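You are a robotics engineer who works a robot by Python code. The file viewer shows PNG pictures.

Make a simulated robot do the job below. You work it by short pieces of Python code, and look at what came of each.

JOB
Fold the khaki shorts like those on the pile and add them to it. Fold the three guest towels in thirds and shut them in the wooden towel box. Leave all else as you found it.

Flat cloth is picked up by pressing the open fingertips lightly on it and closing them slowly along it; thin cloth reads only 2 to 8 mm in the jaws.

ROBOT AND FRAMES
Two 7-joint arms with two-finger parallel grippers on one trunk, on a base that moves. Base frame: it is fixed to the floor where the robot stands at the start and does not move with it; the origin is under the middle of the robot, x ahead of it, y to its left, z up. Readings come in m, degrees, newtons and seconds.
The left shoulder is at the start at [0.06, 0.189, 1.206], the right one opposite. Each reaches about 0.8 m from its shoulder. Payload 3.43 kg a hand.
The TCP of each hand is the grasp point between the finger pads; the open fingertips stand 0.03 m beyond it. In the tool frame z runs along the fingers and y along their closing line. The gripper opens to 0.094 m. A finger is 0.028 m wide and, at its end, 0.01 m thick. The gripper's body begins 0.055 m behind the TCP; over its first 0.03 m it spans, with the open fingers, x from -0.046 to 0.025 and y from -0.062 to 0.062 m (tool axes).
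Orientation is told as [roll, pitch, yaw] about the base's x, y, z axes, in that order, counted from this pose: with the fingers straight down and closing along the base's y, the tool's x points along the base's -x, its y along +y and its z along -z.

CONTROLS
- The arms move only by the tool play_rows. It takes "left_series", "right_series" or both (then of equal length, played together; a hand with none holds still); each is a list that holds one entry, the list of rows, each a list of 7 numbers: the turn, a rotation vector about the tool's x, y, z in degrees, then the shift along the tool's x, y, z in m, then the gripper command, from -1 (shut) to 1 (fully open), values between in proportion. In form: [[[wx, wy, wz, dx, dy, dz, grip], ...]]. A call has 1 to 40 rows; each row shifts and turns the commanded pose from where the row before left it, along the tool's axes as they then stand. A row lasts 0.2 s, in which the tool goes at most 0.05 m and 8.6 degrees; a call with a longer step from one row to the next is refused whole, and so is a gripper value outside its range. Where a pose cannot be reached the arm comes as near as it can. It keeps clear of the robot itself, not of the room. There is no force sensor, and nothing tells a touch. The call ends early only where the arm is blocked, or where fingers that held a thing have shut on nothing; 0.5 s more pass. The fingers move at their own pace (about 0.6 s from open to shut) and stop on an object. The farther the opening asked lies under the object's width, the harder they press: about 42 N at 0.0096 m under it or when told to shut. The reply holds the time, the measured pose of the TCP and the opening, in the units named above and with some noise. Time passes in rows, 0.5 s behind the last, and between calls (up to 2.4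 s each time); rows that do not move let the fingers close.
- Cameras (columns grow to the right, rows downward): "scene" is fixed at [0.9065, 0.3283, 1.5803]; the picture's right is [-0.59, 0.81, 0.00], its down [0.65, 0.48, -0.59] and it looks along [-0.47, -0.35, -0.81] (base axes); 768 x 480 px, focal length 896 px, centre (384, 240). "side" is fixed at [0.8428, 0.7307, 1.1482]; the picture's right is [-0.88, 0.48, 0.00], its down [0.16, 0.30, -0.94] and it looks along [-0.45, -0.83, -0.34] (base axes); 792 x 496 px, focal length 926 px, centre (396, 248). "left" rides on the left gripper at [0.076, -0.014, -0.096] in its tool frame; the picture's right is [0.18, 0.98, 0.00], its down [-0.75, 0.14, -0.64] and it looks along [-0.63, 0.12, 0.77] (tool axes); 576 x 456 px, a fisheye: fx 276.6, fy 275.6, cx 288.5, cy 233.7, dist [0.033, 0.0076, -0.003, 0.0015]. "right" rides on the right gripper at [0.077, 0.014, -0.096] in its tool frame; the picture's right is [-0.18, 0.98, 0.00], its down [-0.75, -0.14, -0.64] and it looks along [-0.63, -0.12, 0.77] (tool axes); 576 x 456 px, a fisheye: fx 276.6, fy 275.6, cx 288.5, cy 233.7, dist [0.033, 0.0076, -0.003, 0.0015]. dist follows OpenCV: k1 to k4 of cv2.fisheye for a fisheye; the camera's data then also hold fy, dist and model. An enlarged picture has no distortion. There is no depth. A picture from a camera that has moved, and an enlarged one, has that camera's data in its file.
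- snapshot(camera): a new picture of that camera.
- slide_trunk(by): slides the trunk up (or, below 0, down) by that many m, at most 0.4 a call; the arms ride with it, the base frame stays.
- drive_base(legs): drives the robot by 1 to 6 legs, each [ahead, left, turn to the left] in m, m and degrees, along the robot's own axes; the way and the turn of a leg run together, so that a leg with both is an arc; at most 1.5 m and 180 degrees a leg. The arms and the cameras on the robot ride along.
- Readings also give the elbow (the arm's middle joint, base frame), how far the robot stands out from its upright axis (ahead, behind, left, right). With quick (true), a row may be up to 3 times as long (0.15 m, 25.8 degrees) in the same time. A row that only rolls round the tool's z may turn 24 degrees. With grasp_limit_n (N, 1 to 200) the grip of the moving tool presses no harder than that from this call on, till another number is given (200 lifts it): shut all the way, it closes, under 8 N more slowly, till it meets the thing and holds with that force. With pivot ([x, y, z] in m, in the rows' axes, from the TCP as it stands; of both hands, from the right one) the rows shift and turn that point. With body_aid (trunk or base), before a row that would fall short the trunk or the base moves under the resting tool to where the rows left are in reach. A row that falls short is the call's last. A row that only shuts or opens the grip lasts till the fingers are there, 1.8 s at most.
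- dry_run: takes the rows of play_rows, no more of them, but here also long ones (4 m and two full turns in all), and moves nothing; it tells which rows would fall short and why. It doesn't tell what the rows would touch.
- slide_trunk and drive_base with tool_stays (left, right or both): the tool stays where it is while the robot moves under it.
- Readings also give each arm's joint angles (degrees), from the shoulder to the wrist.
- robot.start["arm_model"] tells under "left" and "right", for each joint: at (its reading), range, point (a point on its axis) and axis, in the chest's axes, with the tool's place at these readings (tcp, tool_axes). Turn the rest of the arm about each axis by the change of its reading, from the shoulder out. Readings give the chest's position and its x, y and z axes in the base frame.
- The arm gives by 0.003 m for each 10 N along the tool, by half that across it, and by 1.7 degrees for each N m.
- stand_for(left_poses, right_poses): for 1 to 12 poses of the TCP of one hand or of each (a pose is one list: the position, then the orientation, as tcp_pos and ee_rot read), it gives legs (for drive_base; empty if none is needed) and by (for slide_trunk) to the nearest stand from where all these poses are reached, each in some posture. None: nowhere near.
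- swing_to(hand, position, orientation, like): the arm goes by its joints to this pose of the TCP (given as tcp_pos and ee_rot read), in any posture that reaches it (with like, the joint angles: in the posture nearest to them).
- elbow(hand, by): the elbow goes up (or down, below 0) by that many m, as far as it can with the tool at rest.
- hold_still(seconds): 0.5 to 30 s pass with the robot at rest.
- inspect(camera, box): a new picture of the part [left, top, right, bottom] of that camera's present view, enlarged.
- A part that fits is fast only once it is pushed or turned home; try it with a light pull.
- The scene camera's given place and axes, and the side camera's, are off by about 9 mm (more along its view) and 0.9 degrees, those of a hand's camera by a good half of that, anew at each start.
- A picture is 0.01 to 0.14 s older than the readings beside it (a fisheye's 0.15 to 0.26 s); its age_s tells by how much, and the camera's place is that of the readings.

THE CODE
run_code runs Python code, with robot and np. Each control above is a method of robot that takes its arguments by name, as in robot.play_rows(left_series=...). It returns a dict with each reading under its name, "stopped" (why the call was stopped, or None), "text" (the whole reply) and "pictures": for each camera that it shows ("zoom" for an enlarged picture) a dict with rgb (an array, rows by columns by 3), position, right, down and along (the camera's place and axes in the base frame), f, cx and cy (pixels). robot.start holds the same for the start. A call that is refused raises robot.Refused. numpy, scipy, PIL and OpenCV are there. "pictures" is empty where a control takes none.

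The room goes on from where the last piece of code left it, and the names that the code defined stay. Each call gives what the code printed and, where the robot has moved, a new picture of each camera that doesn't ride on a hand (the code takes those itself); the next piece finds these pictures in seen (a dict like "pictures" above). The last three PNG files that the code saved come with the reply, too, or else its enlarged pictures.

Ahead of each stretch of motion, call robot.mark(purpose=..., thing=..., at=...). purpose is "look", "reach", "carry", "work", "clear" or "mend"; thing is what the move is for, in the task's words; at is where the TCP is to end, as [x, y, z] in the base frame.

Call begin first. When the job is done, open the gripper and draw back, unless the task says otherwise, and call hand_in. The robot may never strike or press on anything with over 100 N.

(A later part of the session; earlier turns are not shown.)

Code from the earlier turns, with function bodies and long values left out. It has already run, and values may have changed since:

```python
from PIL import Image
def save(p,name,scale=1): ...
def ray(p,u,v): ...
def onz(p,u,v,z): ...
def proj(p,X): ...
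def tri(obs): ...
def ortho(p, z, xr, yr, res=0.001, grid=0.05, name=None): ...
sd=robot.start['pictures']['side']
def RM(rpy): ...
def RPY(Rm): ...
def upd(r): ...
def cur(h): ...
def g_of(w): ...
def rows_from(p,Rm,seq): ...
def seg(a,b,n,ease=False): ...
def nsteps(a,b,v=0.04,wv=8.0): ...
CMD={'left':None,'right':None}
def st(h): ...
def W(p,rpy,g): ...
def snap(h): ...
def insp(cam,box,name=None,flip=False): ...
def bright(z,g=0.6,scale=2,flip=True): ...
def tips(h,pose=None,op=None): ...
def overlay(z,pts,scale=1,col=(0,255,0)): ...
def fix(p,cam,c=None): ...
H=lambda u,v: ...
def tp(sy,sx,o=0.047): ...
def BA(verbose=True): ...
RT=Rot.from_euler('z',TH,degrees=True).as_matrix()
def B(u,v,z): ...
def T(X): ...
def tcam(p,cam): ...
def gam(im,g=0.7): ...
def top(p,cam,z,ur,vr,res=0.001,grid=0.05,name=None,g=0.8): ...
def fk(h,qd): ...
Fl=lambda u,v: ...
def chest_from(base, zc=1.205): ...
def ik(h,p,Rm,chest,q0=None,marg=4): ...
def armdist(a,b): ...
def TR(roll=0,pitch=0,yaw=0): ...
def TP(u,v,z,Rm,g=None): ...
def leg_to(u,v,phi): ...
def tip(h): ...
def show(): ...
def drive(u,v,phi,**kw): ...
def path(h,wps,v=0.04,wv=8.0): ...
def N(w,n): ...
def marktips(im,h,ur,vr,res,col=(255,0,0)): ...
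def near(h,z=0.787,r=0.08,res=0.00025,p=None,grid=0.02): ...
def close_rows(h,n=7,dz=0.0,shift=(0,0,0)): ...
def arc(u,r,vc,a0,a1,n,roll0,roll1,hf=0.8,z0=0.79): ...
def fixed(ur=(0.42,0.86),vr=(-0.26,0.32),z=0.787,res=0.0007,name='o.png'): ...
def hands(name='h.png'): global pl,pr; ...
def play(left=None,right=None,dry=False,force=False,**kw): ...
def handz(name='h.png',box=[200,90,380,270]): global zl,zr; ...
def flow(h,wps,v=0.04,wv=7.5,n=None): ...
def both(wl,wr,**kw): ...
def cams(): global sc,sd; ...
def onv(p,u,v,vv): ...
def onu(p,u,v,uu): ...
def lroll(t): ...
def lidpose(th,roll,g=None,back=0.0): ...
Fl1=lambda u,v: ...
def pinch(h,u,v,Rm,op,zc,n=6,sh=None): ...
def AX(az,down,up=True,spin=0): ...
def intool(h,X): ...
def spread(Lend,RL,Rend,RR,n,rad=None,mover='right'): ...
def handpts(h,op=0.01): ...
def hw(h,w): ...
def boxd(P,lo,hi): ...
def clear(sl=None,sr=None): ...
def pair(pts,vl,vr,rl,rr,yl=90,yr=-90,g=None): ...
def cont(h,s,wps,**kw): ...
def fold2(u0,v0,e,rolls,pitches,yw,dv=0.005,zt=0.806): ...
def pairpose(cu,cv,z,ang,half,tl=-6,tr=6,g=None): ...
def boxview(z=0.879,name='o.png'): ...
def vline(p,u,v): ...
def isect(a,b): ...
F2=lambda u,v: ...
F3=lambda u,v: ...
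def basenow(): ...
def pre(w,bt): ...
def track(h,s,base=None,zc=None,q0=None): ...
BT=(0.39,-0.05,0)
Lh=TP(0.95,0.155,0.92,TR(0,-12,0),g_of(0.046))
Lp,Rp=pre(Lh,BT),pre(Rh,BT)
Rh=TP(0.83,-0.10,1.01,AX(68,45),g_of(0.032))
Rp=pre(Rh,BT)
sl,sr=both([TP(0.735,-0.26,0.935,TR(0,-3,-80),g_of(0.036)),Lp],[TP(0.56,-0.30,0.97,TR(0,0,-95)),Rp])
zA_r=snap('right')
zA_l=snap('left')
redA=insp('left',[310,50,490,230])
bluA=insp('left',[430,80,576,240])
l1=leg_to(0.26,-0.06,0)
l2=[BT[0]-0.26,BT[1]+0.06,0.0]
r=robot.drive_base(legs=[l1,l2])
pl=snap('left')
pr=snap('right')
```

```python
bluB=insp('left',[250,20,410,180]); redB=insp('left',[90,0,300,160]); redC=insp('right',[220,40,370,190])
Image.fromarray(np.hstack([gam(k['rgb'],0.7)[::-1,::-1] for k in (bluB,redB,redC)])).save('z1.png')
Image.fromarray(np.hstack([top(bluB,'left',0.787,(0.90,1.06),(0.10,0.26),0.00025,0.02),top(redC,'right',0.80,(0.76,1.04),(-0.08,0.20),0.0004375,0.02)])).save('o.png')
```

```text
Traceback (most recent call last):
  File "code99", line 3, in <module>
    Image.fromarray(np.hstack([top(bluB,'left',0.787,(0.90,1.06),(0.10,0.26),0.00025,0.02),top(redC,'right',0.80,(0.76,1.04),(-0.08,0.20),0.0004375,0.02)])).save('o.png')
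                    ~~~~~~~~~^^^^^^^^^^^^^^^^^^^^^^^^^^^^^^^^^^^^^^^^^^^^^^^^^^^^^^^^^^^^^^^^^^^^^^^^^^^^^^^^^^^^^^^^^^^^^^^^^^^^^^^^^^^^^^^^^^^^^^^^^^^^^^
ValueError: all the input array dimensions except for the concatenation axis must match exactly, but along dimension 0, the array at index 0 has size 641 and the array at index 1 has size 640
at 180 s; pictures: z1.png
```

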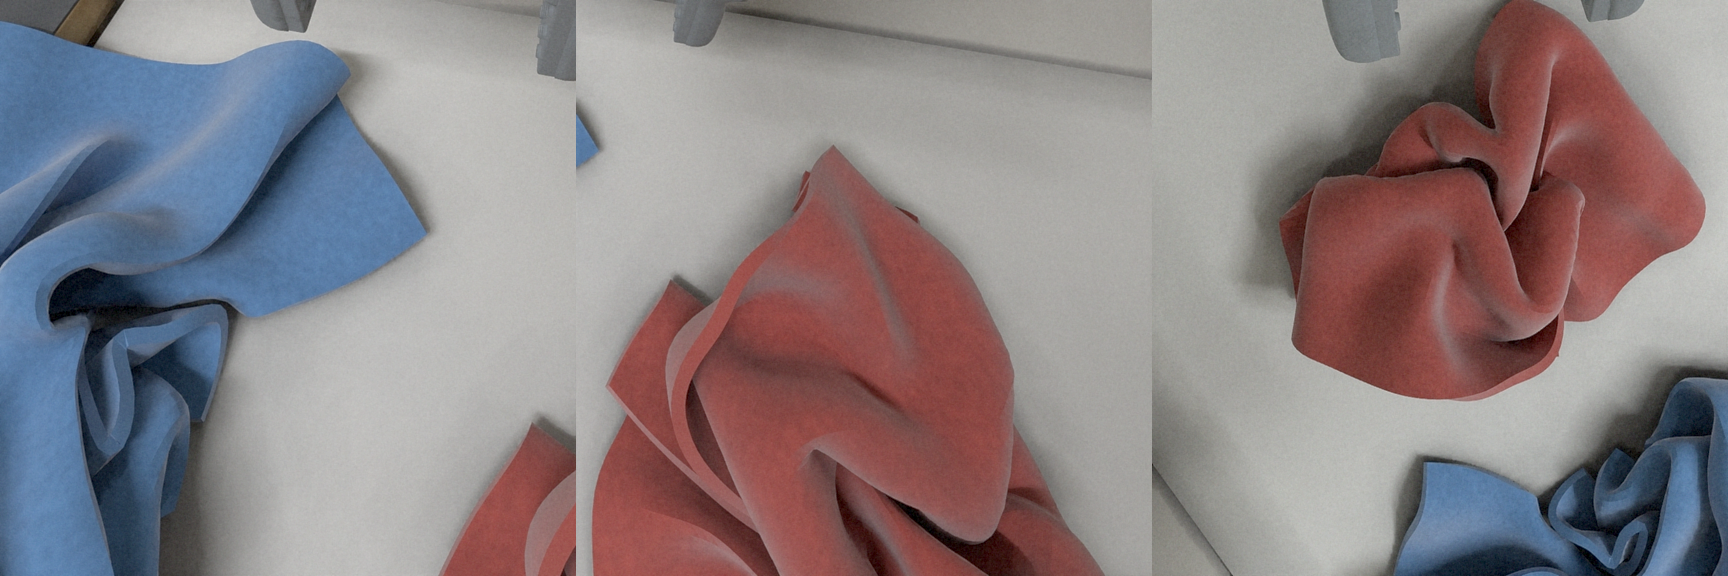

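```python
BB=tcam(bluB,'left'); RC=tcam(redC,'right'); RB=tcam(redB,'left'); RA=tcam(redA,'left'); BA=tcam(bluA,'left')
f=lambda u,v:(575-u%576,575-v)
print(tri([(BB,*f(427,232)),(RC,*f(1424,462))]), tri([(BB,*f(427,232)),(RA,*f(802,84))]))
for p in((427,232),(380,165),(338,97),(340,279),(255,315)): print(onz(BB,*f(*p),0.787))
print('red flap corner',tri([(RB,*f(609,386)),(RA,*f(755,201))]),'fold',tri([(RB,*f(673,279)),(BB,*f(531,423))]), onz(RB,*f(673,279),0.79))
print('red far',tri([(RB,*f(833,146)),(RC,*f(1294,345))]))
Image.fromarray(top(bluB,'left',0.787,(0.90,1.06),(0.10,0.26),0.00025,0.02)).save('o.png')
```

```text
(array([0.9671, 0.148 , 0.7827]), [0.0015, 0.0015]) (array([0.9645, 0.1478, 0.7848]), [0.0002, 0.0002])
[0.96370279 0.14763438 0.787     ]
[0.98354024 0.16835178 0.787     ]
[1.00740767 0.1906475  0.787     ]
[0.94433233 0.17242479 0.787     ]
[0.92981192 0.19519516 0.787     ]
red flap corner (array([0.8831, 0.1299, 0.7977]), [0.0007, 0.0007]) fold (array([0.8573, 0.1386, 1.0303]), [0.0, 0.0]) [0.91797377 0.10906912 0.79      ]
red far (array([0.9733, 0.0438, 0.816 ]), [0.0012, 0.0012])
at 180 s; pictures: o.png
```

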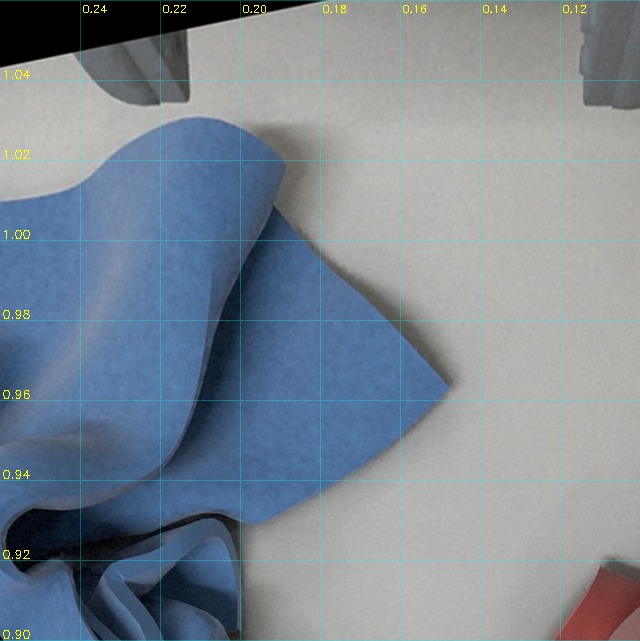

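```python
Rb_=TR(0,-2,-4); op=0.043
cu,cv=0.964+0.078*(op/2-0.006),0.1477+0.997*(op/2-0.006)
s=flow('left',[TP(cu-0.002,cv-0.002,0.815,Rb_,g_of(op))]); s+=cont('left',s,[TP(cu,cv,0.7825,Rb_)],v=0.013)
print(len(s),clear(s,None))
robot.mark(purpose='reach',thing='blue guest towel',at=s[-1][0].tolist())
play(s,None); show()
z=insp('left',[200,90,380,270]); Image.fromarray(np.hstack([np.array(bright(z,0.7,1)),near('left',r=0.072)[:576]])).save('h.png')
```

```text
6 {'Lz': (-0.001, 5)}
t 181.4 stopped None base uv [ 0.385 -0.057] -0.4 chest z 1.2085
left tip [0.9661 0.1629 0.7856] rpy [ 0.4 -2.  -3.7] open 0.0446 q [3.6, 79.9, 5.0, 58.0, -0.3, 35.0, -6.7]
right tip [ 0.8289 -0.1044  1.0105] rpy [ 1.000e-01  4.510e+01 -1.123e+02] open 0.0316 q [2.1, 41.8, -5.5, 131.8, 97.7, 42.2, 16.7]
at 181 s; pictures: scene, side, h.png
```

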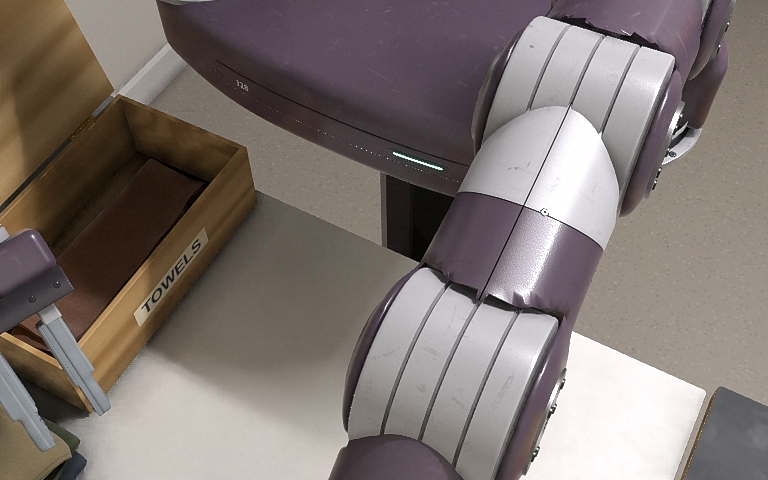

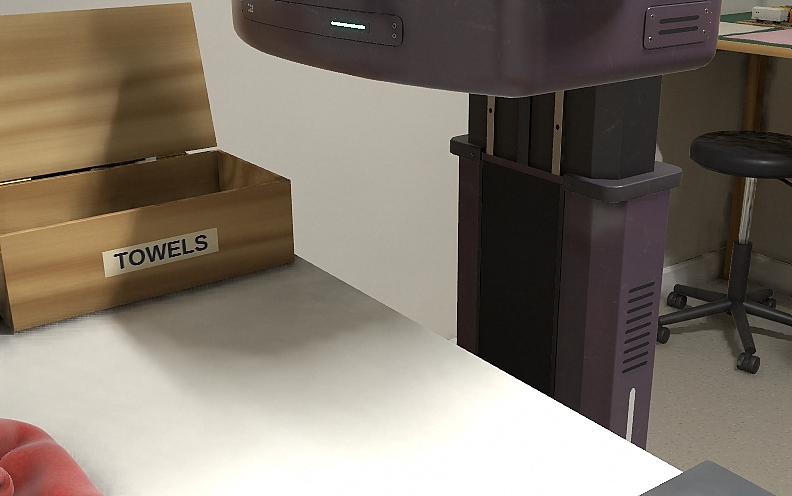

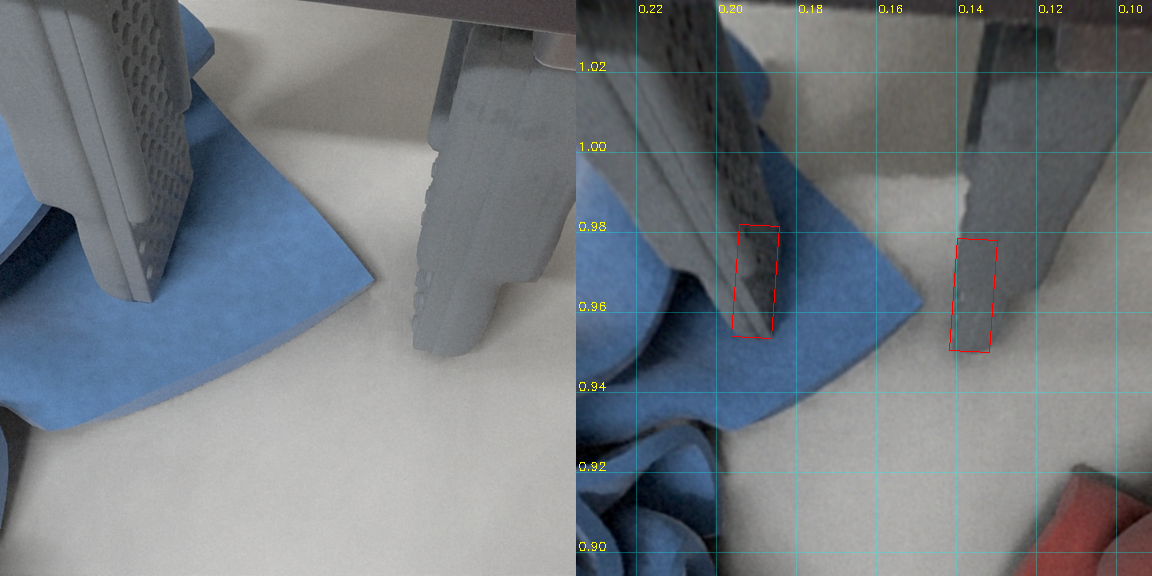

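```python
s=close_rows('left',6,0.0005,(0.0013,0.019,0))[:-1]
robot.mark(purpose='reach',thing='blue guest towel',at=s[-1][0].tolist())
play(s,None); show()
z=insp('left',[200,90,380,270]); bright(z,0.7,1).save('h.png')
```

```text
t 183.0 stopped None base uv [ 0.385 -0.057] -0.4 chest z 1.2084
left tip [0.9679 0.1816 0.7857] rpy [ 0.4 -2.2 -4.1] open 0.0038 q [5.7, 80.3, 4.7, 57.2, 0.1, 35.4, -9.5]
right tip [ 0.8293 -0.1044  1.0104] rpy [ 1.000e-01  4.510e+01 -1.123e+02] open 0.0316 q [2.1, 41.8, -5.6, 131.7, 97.6, 42.2, 16.8]
at 183 s; pictures: scene, side, h.png
```

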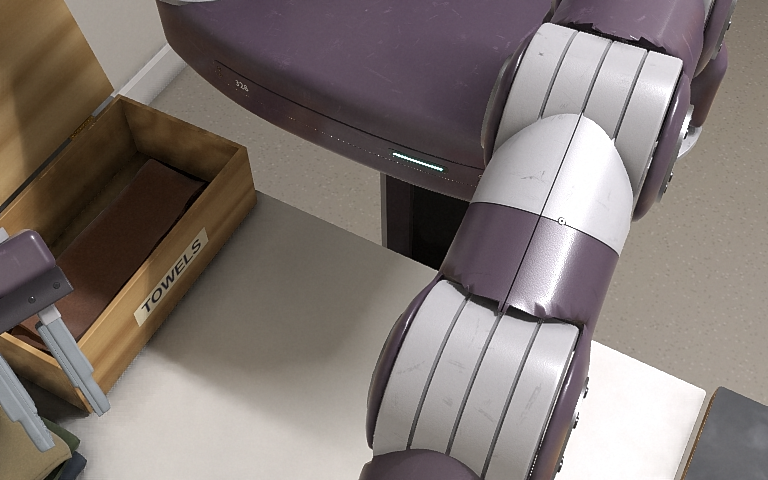

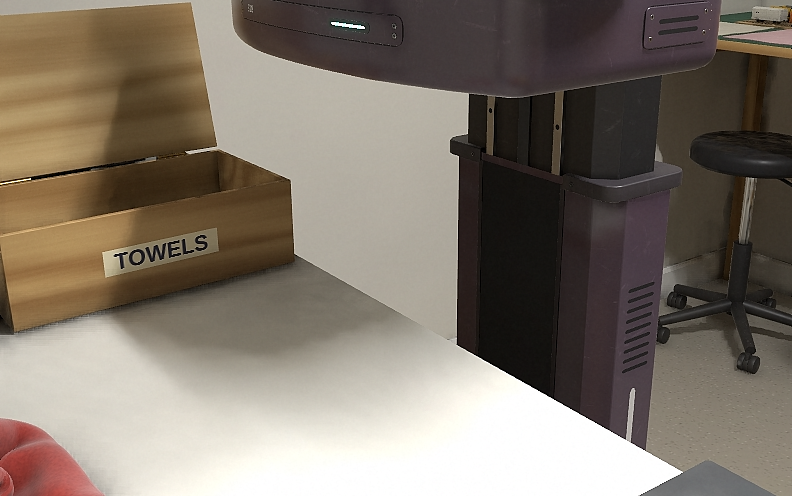

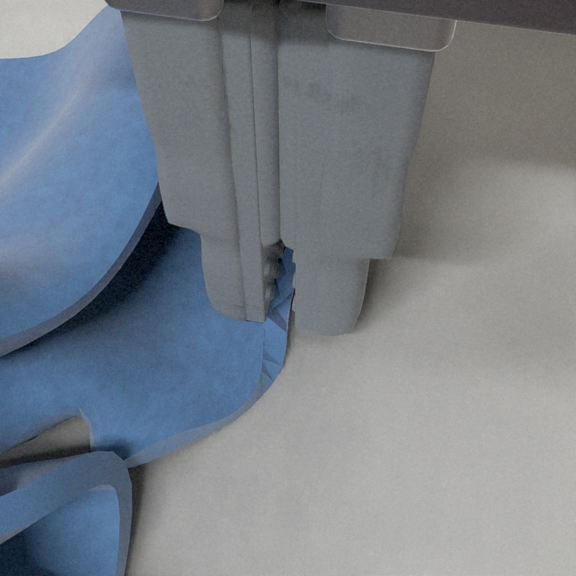

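```python
s=flow('left',[TP(0.964,0.188,0.83,TR(0,-5,-5),-1.),TP(0.94,0.205,1.0,TR(0,-18,-12)),TP(0.905,0.195,1.19,TR(-4,-34,-20))],v=0.035)
print(len(s),clear(s,None),[x[0].tolist() for x in track('left',s)][::3])
robot.mark(purpose='carry',thing='blue guest towel',at=s[-1][0].tolist())
play(s,None); show()
pl=snap('left'); pr=snap('right')
Image.fromarray(np.hstack([np.array(bright(pl,0.7,1)),np.array(bright(pr,0.7,1))])).resize((1728,684),Image.LANCZOS).save('h.png')
```

```text
12 {'Lz': (0.027, 0)} [[7.0, 76.0, 6.0, 61.0, 1.0, 34.0, -11.0], [9.0, 54.0, 10.0, 81.0, 3.0, 24.0, -19.0], [11.0, 33.0, 11.0, 97.0, 12.0, 20.0, -34.0], [13.0, 16.0, 10.0, 106.0, 23.0, 22.0, -48.0]]
t 185.8 stopped None base uv [ 0.385 -0.057] -0.4 chest z 1.2083
left tip [0.9043 0.1953 1.1903] rpy [  8.4 -33.3 -21. ] open 0.0035 q [13.5, 4.3, 11.5, 108.7, 25.9, 24.9, -52.2]
right tip [ 0.8292 -0.104   1.0104] rpy [ 1.000e-01  4.500e+01 -1.123e+02] open 0.0316 q [2.1, 41.9, -5.6, 131.6, 97.5, 42.1, 17.0]
at 186 s; pictures: scene, side, h.png
```

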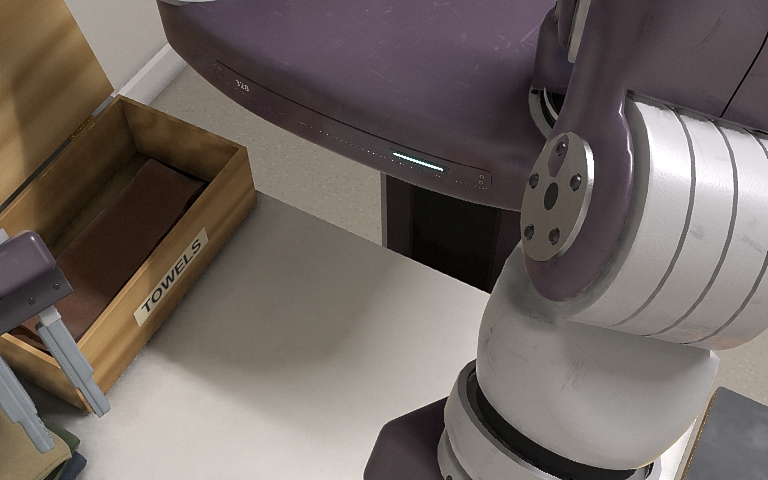

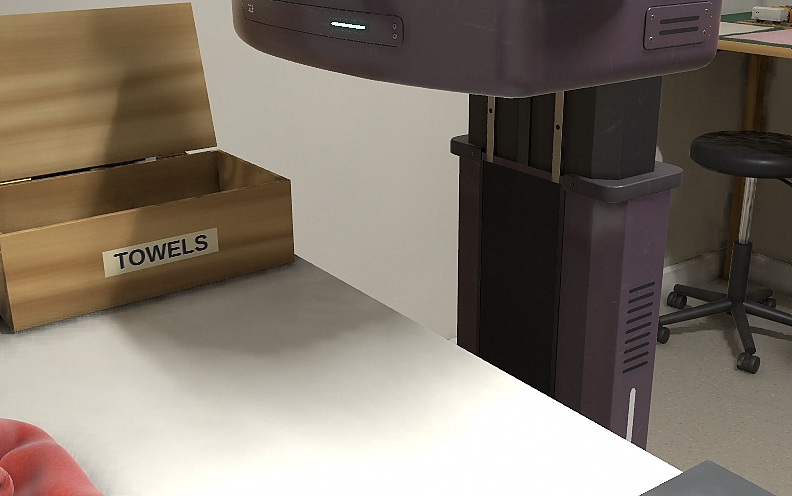

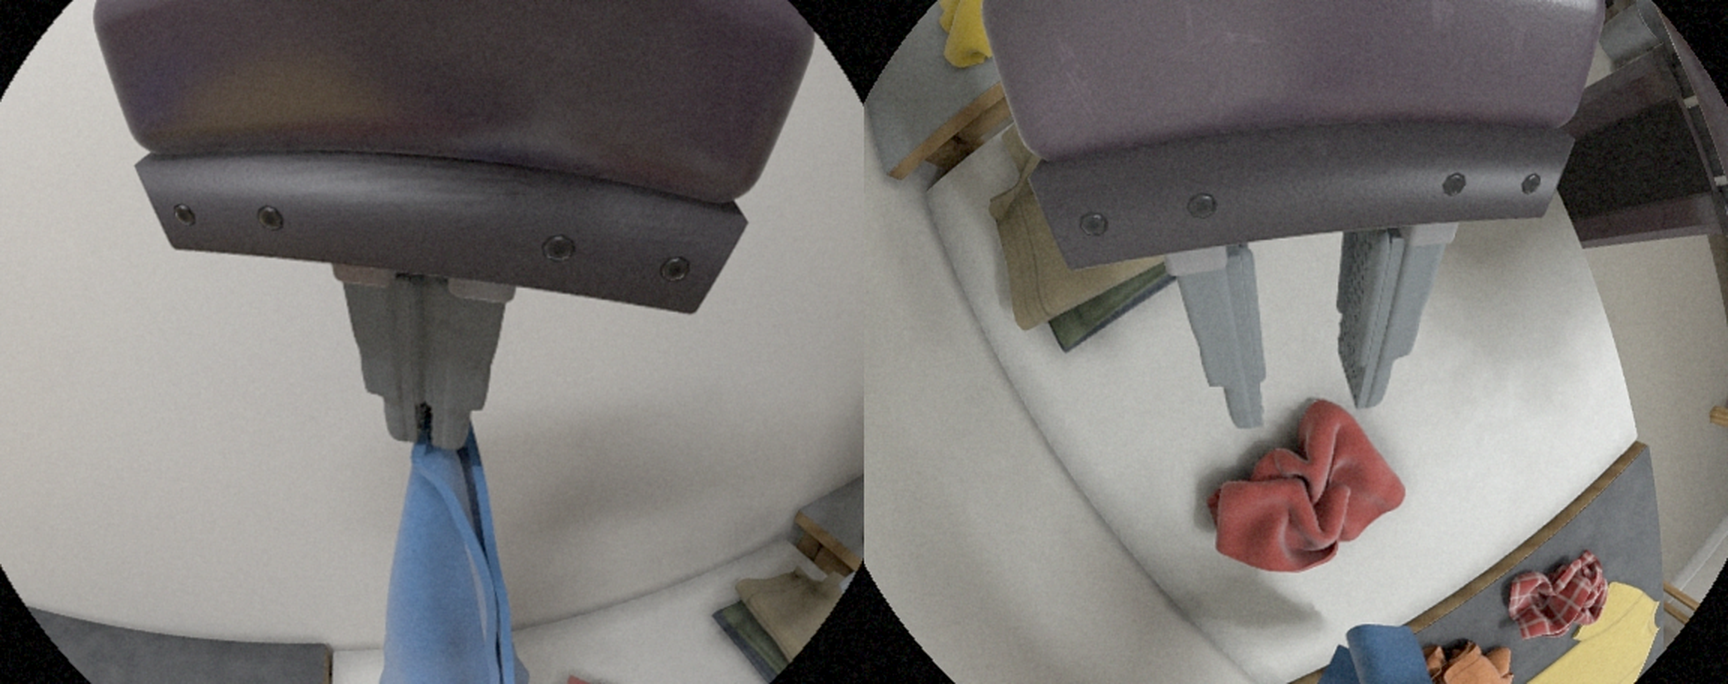

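```python
robot.mark(purpose='carry',thing='blue guest towel',at=(cur('left')[0]+RT@np.array([-0.175,0.003,0])).tolist())
drive(0.21,-0.05,0); show()
pl=snap('left'); pr=snap('right')
Image.fromarray(np.hstack([np.array(bright(pl,0.7,1)),np.array(bright(pr,0.7,1))])).resize((1728,684),Image.LANCZOS).save('h.png')
```

```text
t 188.1 stopped None base uv [ 0.212 -0.051] 0.1 chest z 1.2082
left tip [0.7289 0.2061 1.1902] rpy [  8.5 -33.2 -20.9] open 0.0035 q [13.5, 4.5, 11.5, 108.5, 25.8, 25.0, -52.5]
right tip [ 0.6554 -0.0941  1.0105] rpy [ 1.000e-01  4.500e+01 -1.119e+02] open 0.0316 q [2.1, 41.9, -5.6, 131.5, 97.5, 42.1, 17.0]
at 188 s; pictures: scene, side, h.png
```

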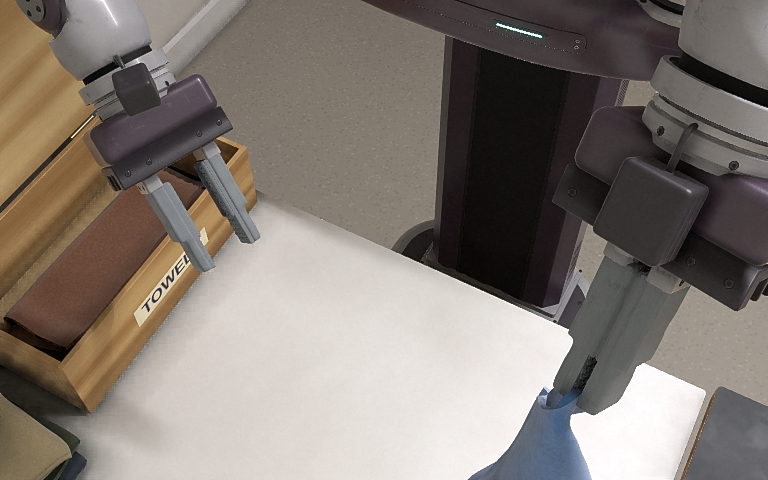

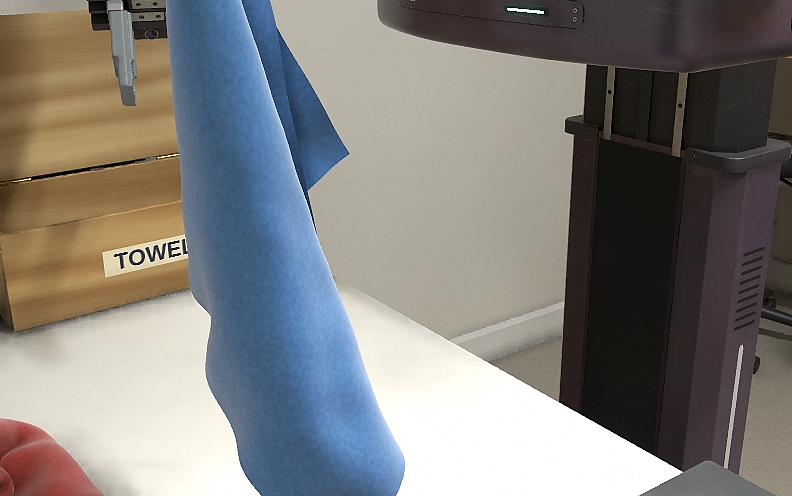

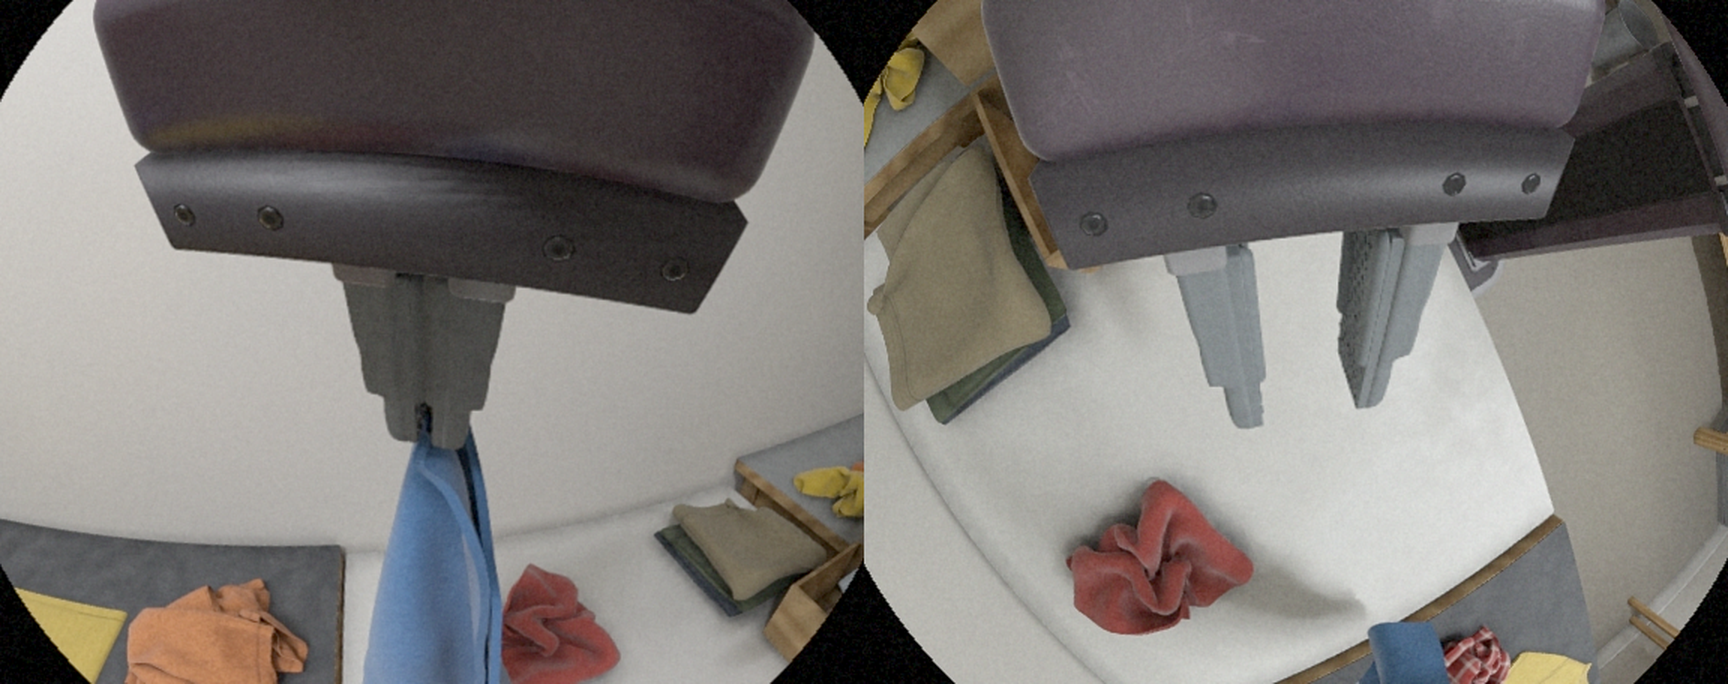

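```python
cams(); o,d=ray(sd,349,153); t0=tip('left')
for v in(0.08,0.10,0.12,0.14,0.16,0.18,0.2):
    X=o+d*(v-o[1])/d[1]; print(X.round(3),np.linalg.norm(X-t0).round(3))
zs=insp('scene',[420,330,660,480]); zd=insp('side',[120,0,520,300])
Image.fromarray(np.vstack([np.pad(zs['rgb'],((0,0),(0,24),(0,0))),zd['rgb']])).save('z1.png')
```

```text
[0.585 0.08  0.988] 0.278
[0.598 0.1   0.994] 0.258
[0.611 0.12  1.001] 0.24
[0.624 0.14  1.007] 0.222
[0.636 0.16  1.013] 0.205
[0.649 0.18  1.019] 0.191
[0.662 0.2   1.025] 0.178
at 191 s; pictures: z1.png
```

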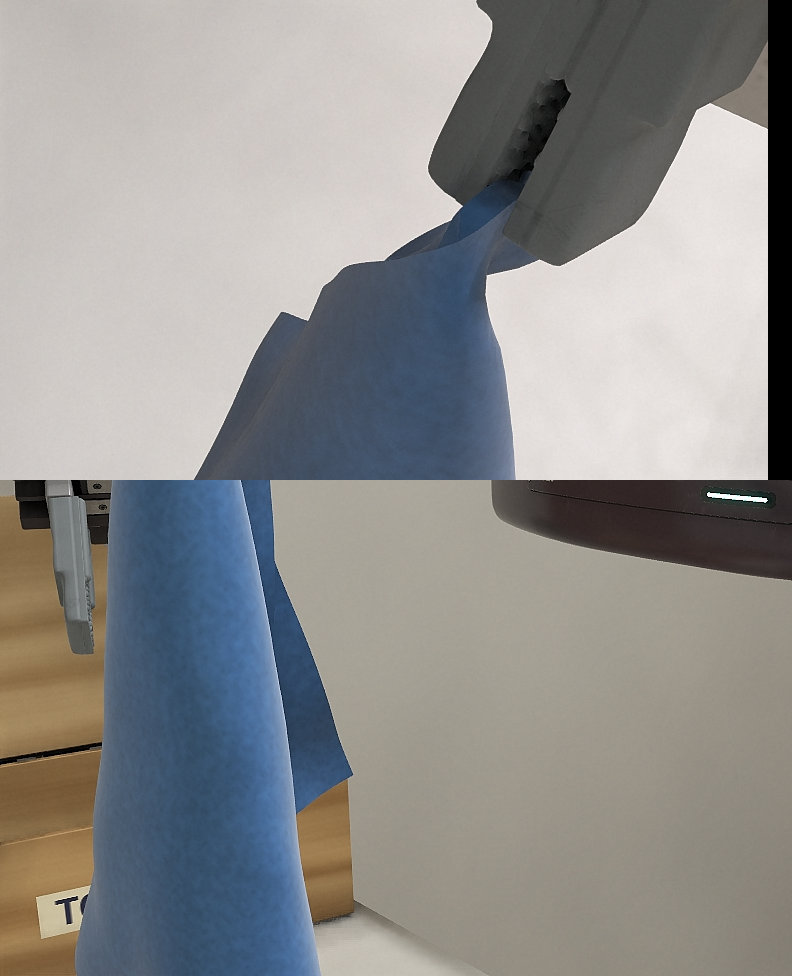

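```python
X,e=tri([(tcam(zs,'scene'),283,312),(tcam(zd,'side'),353,295)]); print(X,e,np.linalg.norm(X-tip('left')))
zl=insp('left',[200,0,400,200]); zd2=robot.snapshot(camera='side')['pictures']['side']; zr=insp('right',[100,0,300,100])
Image.fromarray(np.hstack([np.array(bright(zl,0.7,1)),np.array(bright(zr,0.7,1))])).save('h.png'); Image.fromarray(zd2['rgb']).save('z2.png')
```

```text
[0.6759 0.1594 1.0034] [0.002, 0.002] 0.19970303088802077
at 194 s; pictures: h.png, z2.png
```

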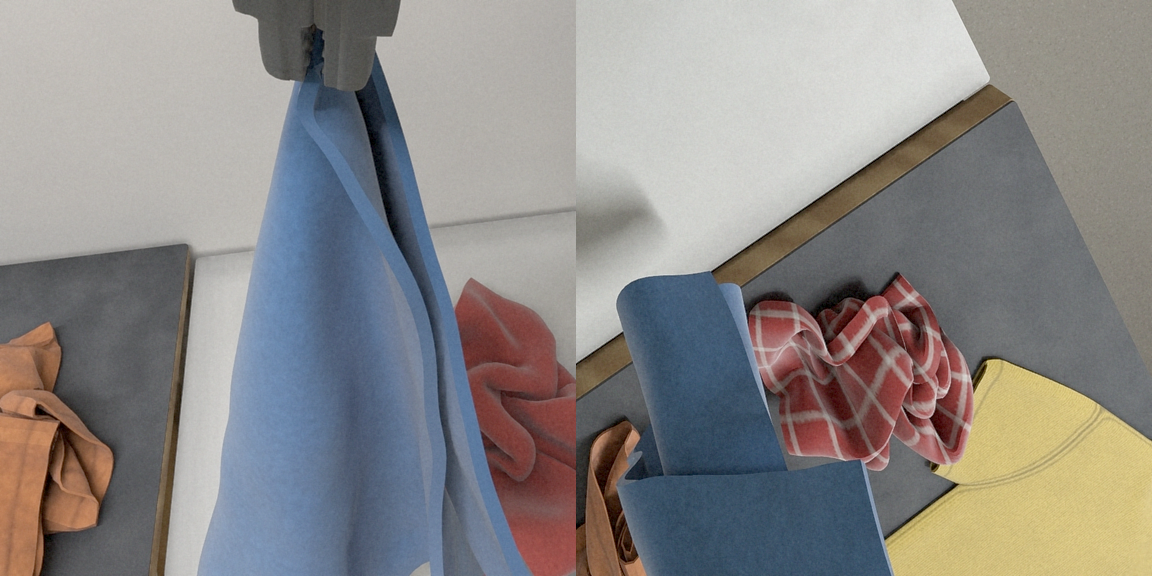

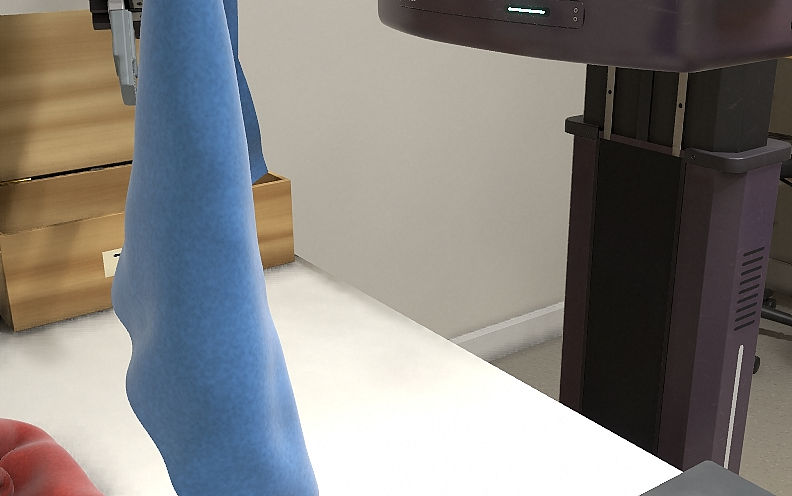

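```python
for X in((0.69,0.09,0.92),(0.70,0.05,0.92)):
  for az in(25,40,55,68):
    w=TP(*X,AX(az,30),g_of(0.032)); w0=TP(*(np.array(X)-0.07*(RT.T@w[1][:,2])),AX(az,30))
    s=flow('right',[w0,w]); tr=track('right',s)
    print(X,az,len(s),tr[-3][0],tr[-1][0],max(x[1] for x in tr),play(None,s,dry=True)[:150])
```

```text
(0.69, 0.09, 0.92) 25 8 [-33.  -0.  91.  68. 160.  34.  21.] [-34.  18.  91.  42. 160.  26.  23.] 60.3 right hand would fall short: row 4, 5, 6 (row 4: joint 5 at its end (1 is at the shoulder); short by 0.017 m and 4.0 degrees; another posture of the a
(0.69, 0.09, 0.92) 40 6 [-31.   1.  91.  71. 160.  42.  10.] [-33.  19.  91.  44. 160.  34.  13.] 20.1 right hand would fall short: row 4, 5 (row 4: joint 3, 5 at its end (1 is at the shoulder); short by 0.014 m and 3.0 degrees; the last pose is in reac
(0.69, 0.09, 0.92) 55 6 [-23.  18.  71.  81. 144.  51.   7.] [-28.  32.  65.  67. 148.  46.  10.] 0.0 every row is in reach
(0.69, 0.09, 0.92) 68 6 [-15.  24.  66.  74. 118.  51.  17.] [-22.  37.  61.  63. 123.  48.  19.] 0.0 every row is in reach
(0.7, 0.05, 0.92) 25 8 [-28.  -2.  91.  73. 160.  40.  16.] [-29.  16.  91.  49. 160.  33.  19.] 49.8 right hand would fall short: row 5, 6 (row 5: joint 5 at its end (1 is at the shoulder); short by 0.024 m and 7.0 degrees; another posture of the arm 
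(0.7, 0.05, 0.92) 40 6 [-26.  -0.  91.  75. 160.  46.   6.] [-28.  18.  91.  50. 160.  39.  10.] 9.2 right hand would fall short: row 5 (row 5: joint 3, 5 at its end (1 is at the shoulder); short by 0.012 m and 1.0 degrees; another posture of the arm 
(0.7, 0.05, 0.92) 55 5 [-15.  14.  76.  79. 134.  51.  10.] [-21.  29.  70.  65. 139.  47.  12.] 0.0 every row is in reach
(0.7, 0.05, 0.92) 68 5 [ -8.  16.  80.  61. 105.  51.  25.] [-16.  30.  76.  49. 112.  47.  27.] 0.0 every row is in reach
at 197 s; pictures: scene, side
```

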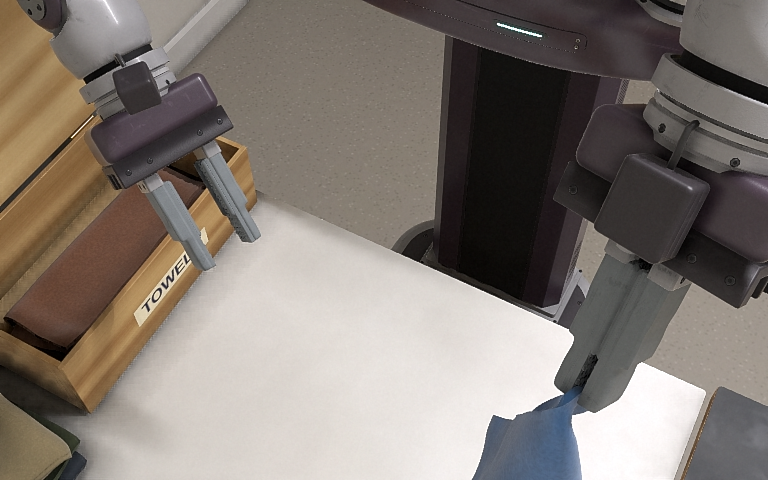

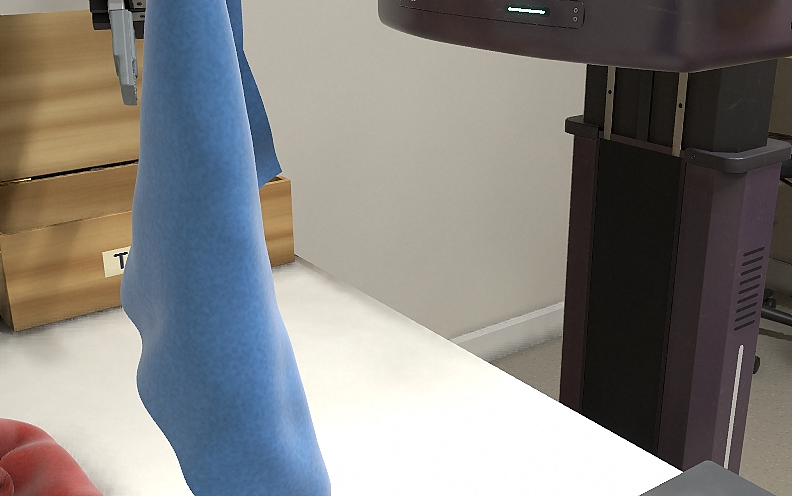

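```python
zs=insp('scene',[420,330,660,480]); zd=insp('side',[120,0,520,300]); zr=insp('right',[120,0,280,80])
Image.fromarray(np.vstack([np.pad(zs['rgb'],((0,0),(0,24),(0,0))),zd['rgb']])).save('z1.png'); bright(zr,0.7,1).save('h.png')
```

```text
at 198 s; pictures: z1.png, h.png
```

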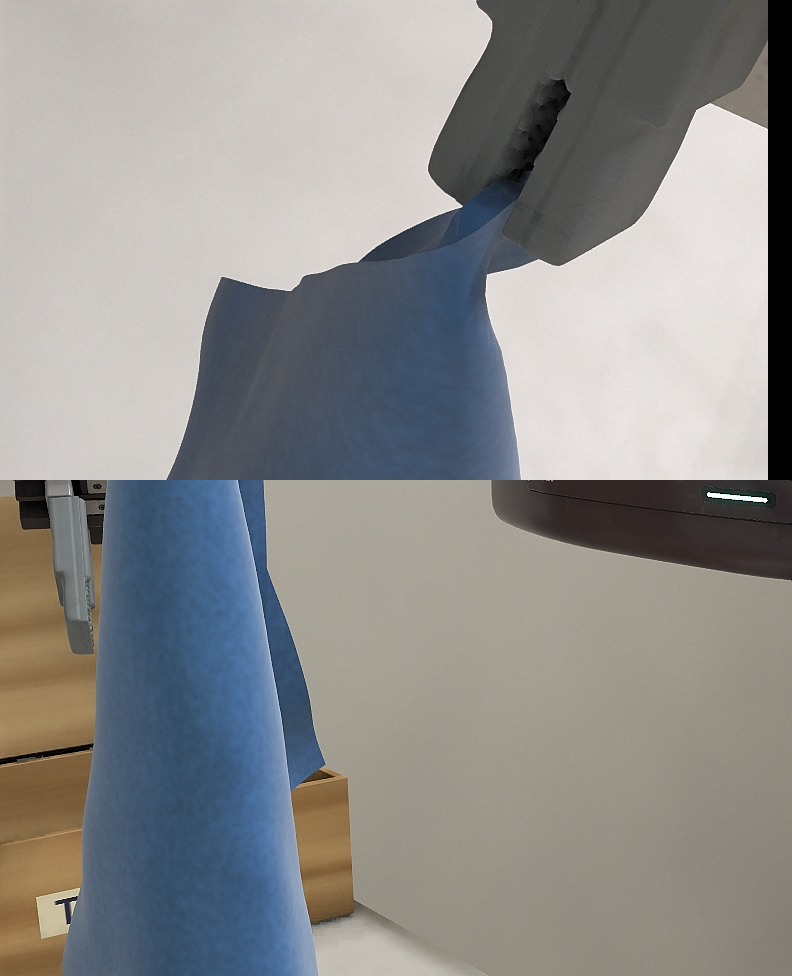

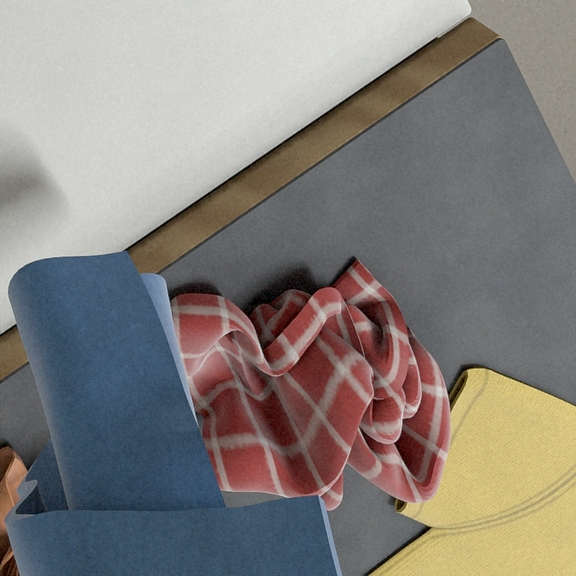

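```python
ZS,ZD,ZR=tcam(zs,'scene'),tcam(zd,'side'),tcam(zr,'right')
X,e=tri([(ZS,221,278),(ZD,325,285),(ZR,*f(322,497))]); print(X,e,np.linalg.norm(X-tip('left')))
def edge_pt(pa,px,pb,q1,q2):
    "point on ray px of pa that lies in the plane through pb's pixels q1,q2"
    o,d=ray(pa,*px); ob,d1=ray(pb,*q1); _,d2=ray(pb,*q2); n=np.cross(d1,d2)
    return o+d*((ob-o)@n)/(d@n)
for px in((203,330),(195,400),(167,480)):
    Y=edge_pt(ZS,px,ZR,f(322,497),f(100,511)); dd=Y-X; print(Y.round(3),np.degrees(np.arctan2(dd[1],dd[0])).round(0))
```

```text
[0.6789 0.1447 1.0053] [0.0011, 0.0021, 0.0025] 0.20113720041588284
[0.689 0.145 1.002] 3.0
[0.702 0.15  0.994] 13.0
[0.718 0.151 0.987] 10.0
at 198 s; pictures: none, as the robot has not moved
```

```python
sl,sr=both([TP(0.727,0.17,1.165,TR(-2,-31,5)),TP(0.725,0.15,1.105,TR(0,-28,13))],[TP(0.65,-0.025,0.995,AX(57,35),g_of(0.036))],v=0.022,wv=6)
print(len(sl),clear(sl,sr))
robot.mark(purpose='reach',thing='blue guest towel',at=sr[-1][0].tolist())
play(sl,sr); show()
def look3(bs,bd,br):
    global zs,zd,zr,ZS,ZD,ZR
    zs=insp('scene',bs); zd=insp('side',bd); zr=insp('right',br)
    ZS,ZD,ZR=tcam(zs,'scene'),tcam(zd,'side'),tcam(zr,'right')
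    Image.fromarray(np.vstack([np.pad(zs['rgb'],((0,0),(0,24),(0,0))),zd['rgb']])).save('z1.png'); bright(zr,0.7,1).save('h.png')
look3([300,280,620,480],[0,100,480,400],[170,0,410,240])
```

```text
7 {}
t 200.0 stopped None base uv [ 0.212 -0.051] 0.1 chest z 1.205
left tip [0.7247 0.1494 1.1048] rpy [ -7.1 -27.3  14.6] open 0.0035 q [1.6, 15.7, 6.0, 116.8, 4.6, 13.3, 7.0]
right tip [ 0.6499 -0.0254  0.9954] rpy [   0.3   55.2 -122.8] open 0.0346 q [-10.4, 31.6, 24.6, 122.7, 132.9, 54.4, 0.8]
at 200 s; pictures: scene, side, z1.png, h.png
```

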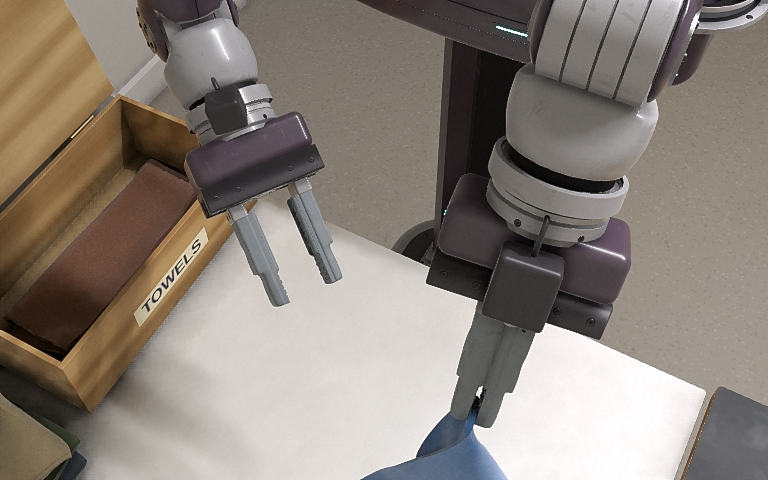

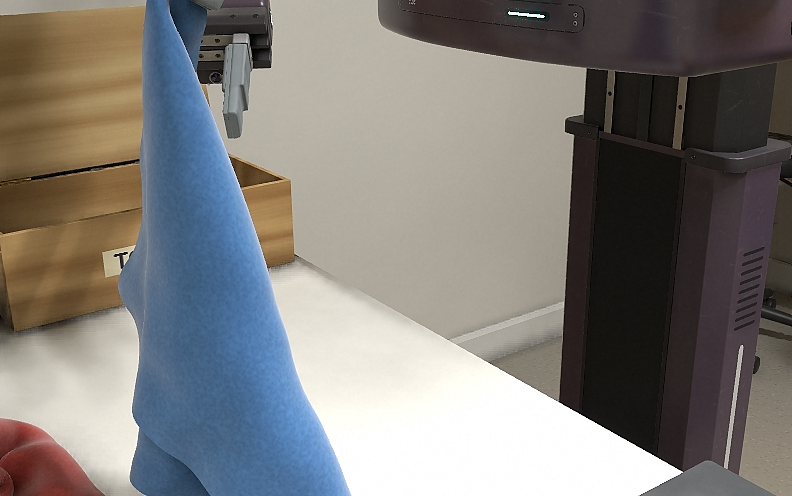

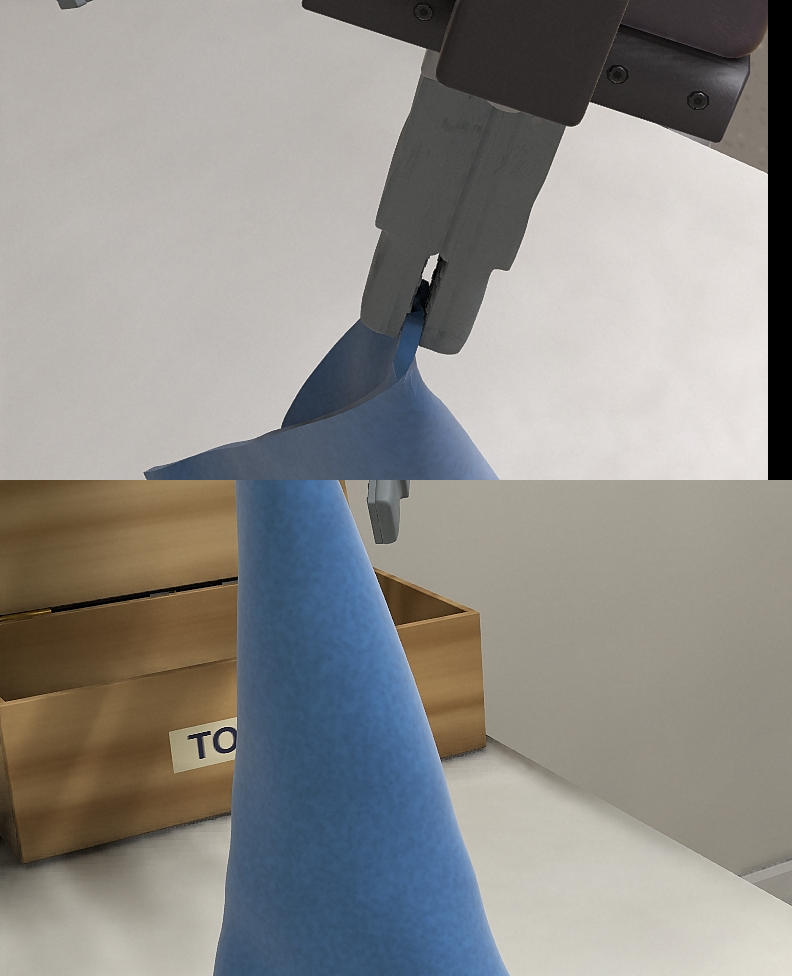

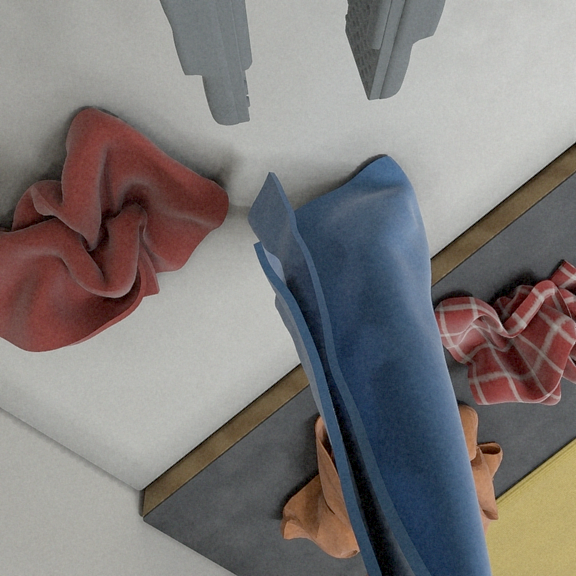

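```python
X,e=tri([(ZS,146,471),(ZR,*f(257,243))]); print(X,e,np.linalg.norm(X-tip('left')))
look3([280,380,440,480],[0,100,480,400],[230,40,370,180])
```

```text
[0.7353 0.0672 0.9237] [0.0036, 0.0036] 0.1991968165900938
at 202 s; pictures: z1.png, h.png
```

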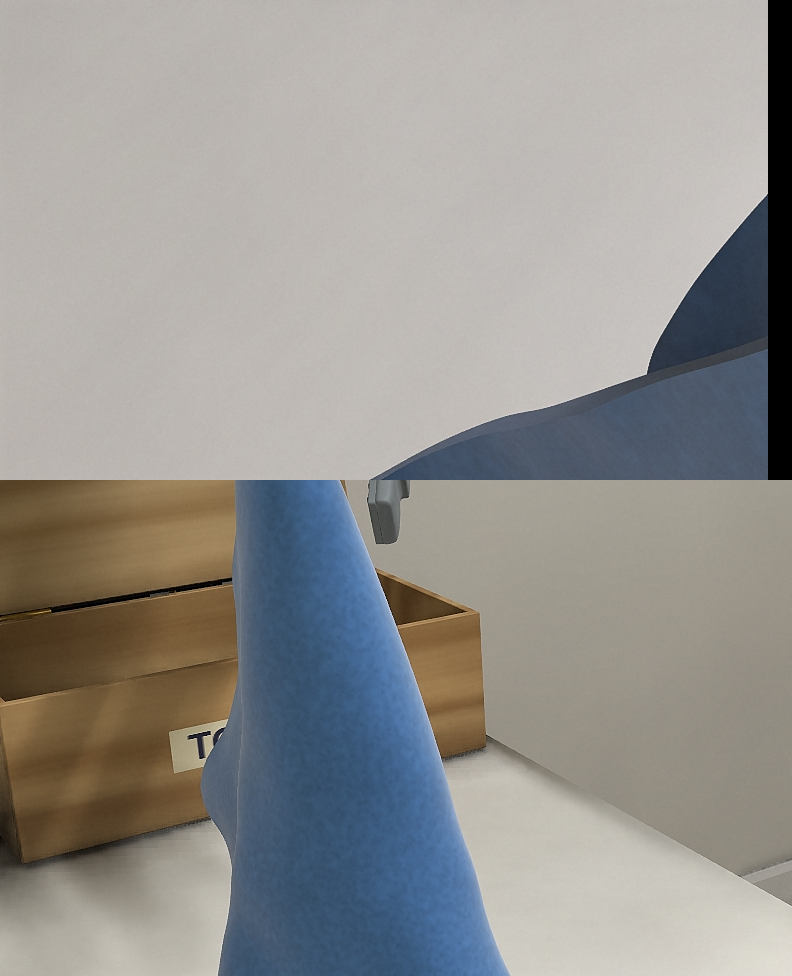

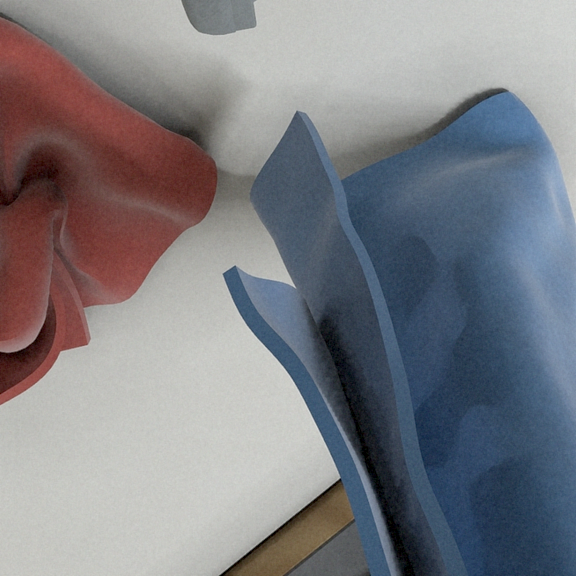

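```python
ims=[]
for i in range(3):
    zr=insp('right',[230,40,370,180]); ims.append(np.array(bright(zr,0.7,1)))
Image.fromarray(np.hstack(ims)).save('h.png')
zl=insp('left',[180,0,340,120]); zd=insp('side',[40,150,300,496]); ZL=tcam(zl,'left'); ZR=tcam(zr,'right'); ZD=tcam(zd,'side')
Image.fromarray(np.hstack([np.array(bright(zl,0.7,1))[:496],zd['rgb']])).save('z1.png')
```

```text
at 202 s; pictures: h.png, z1.png
```

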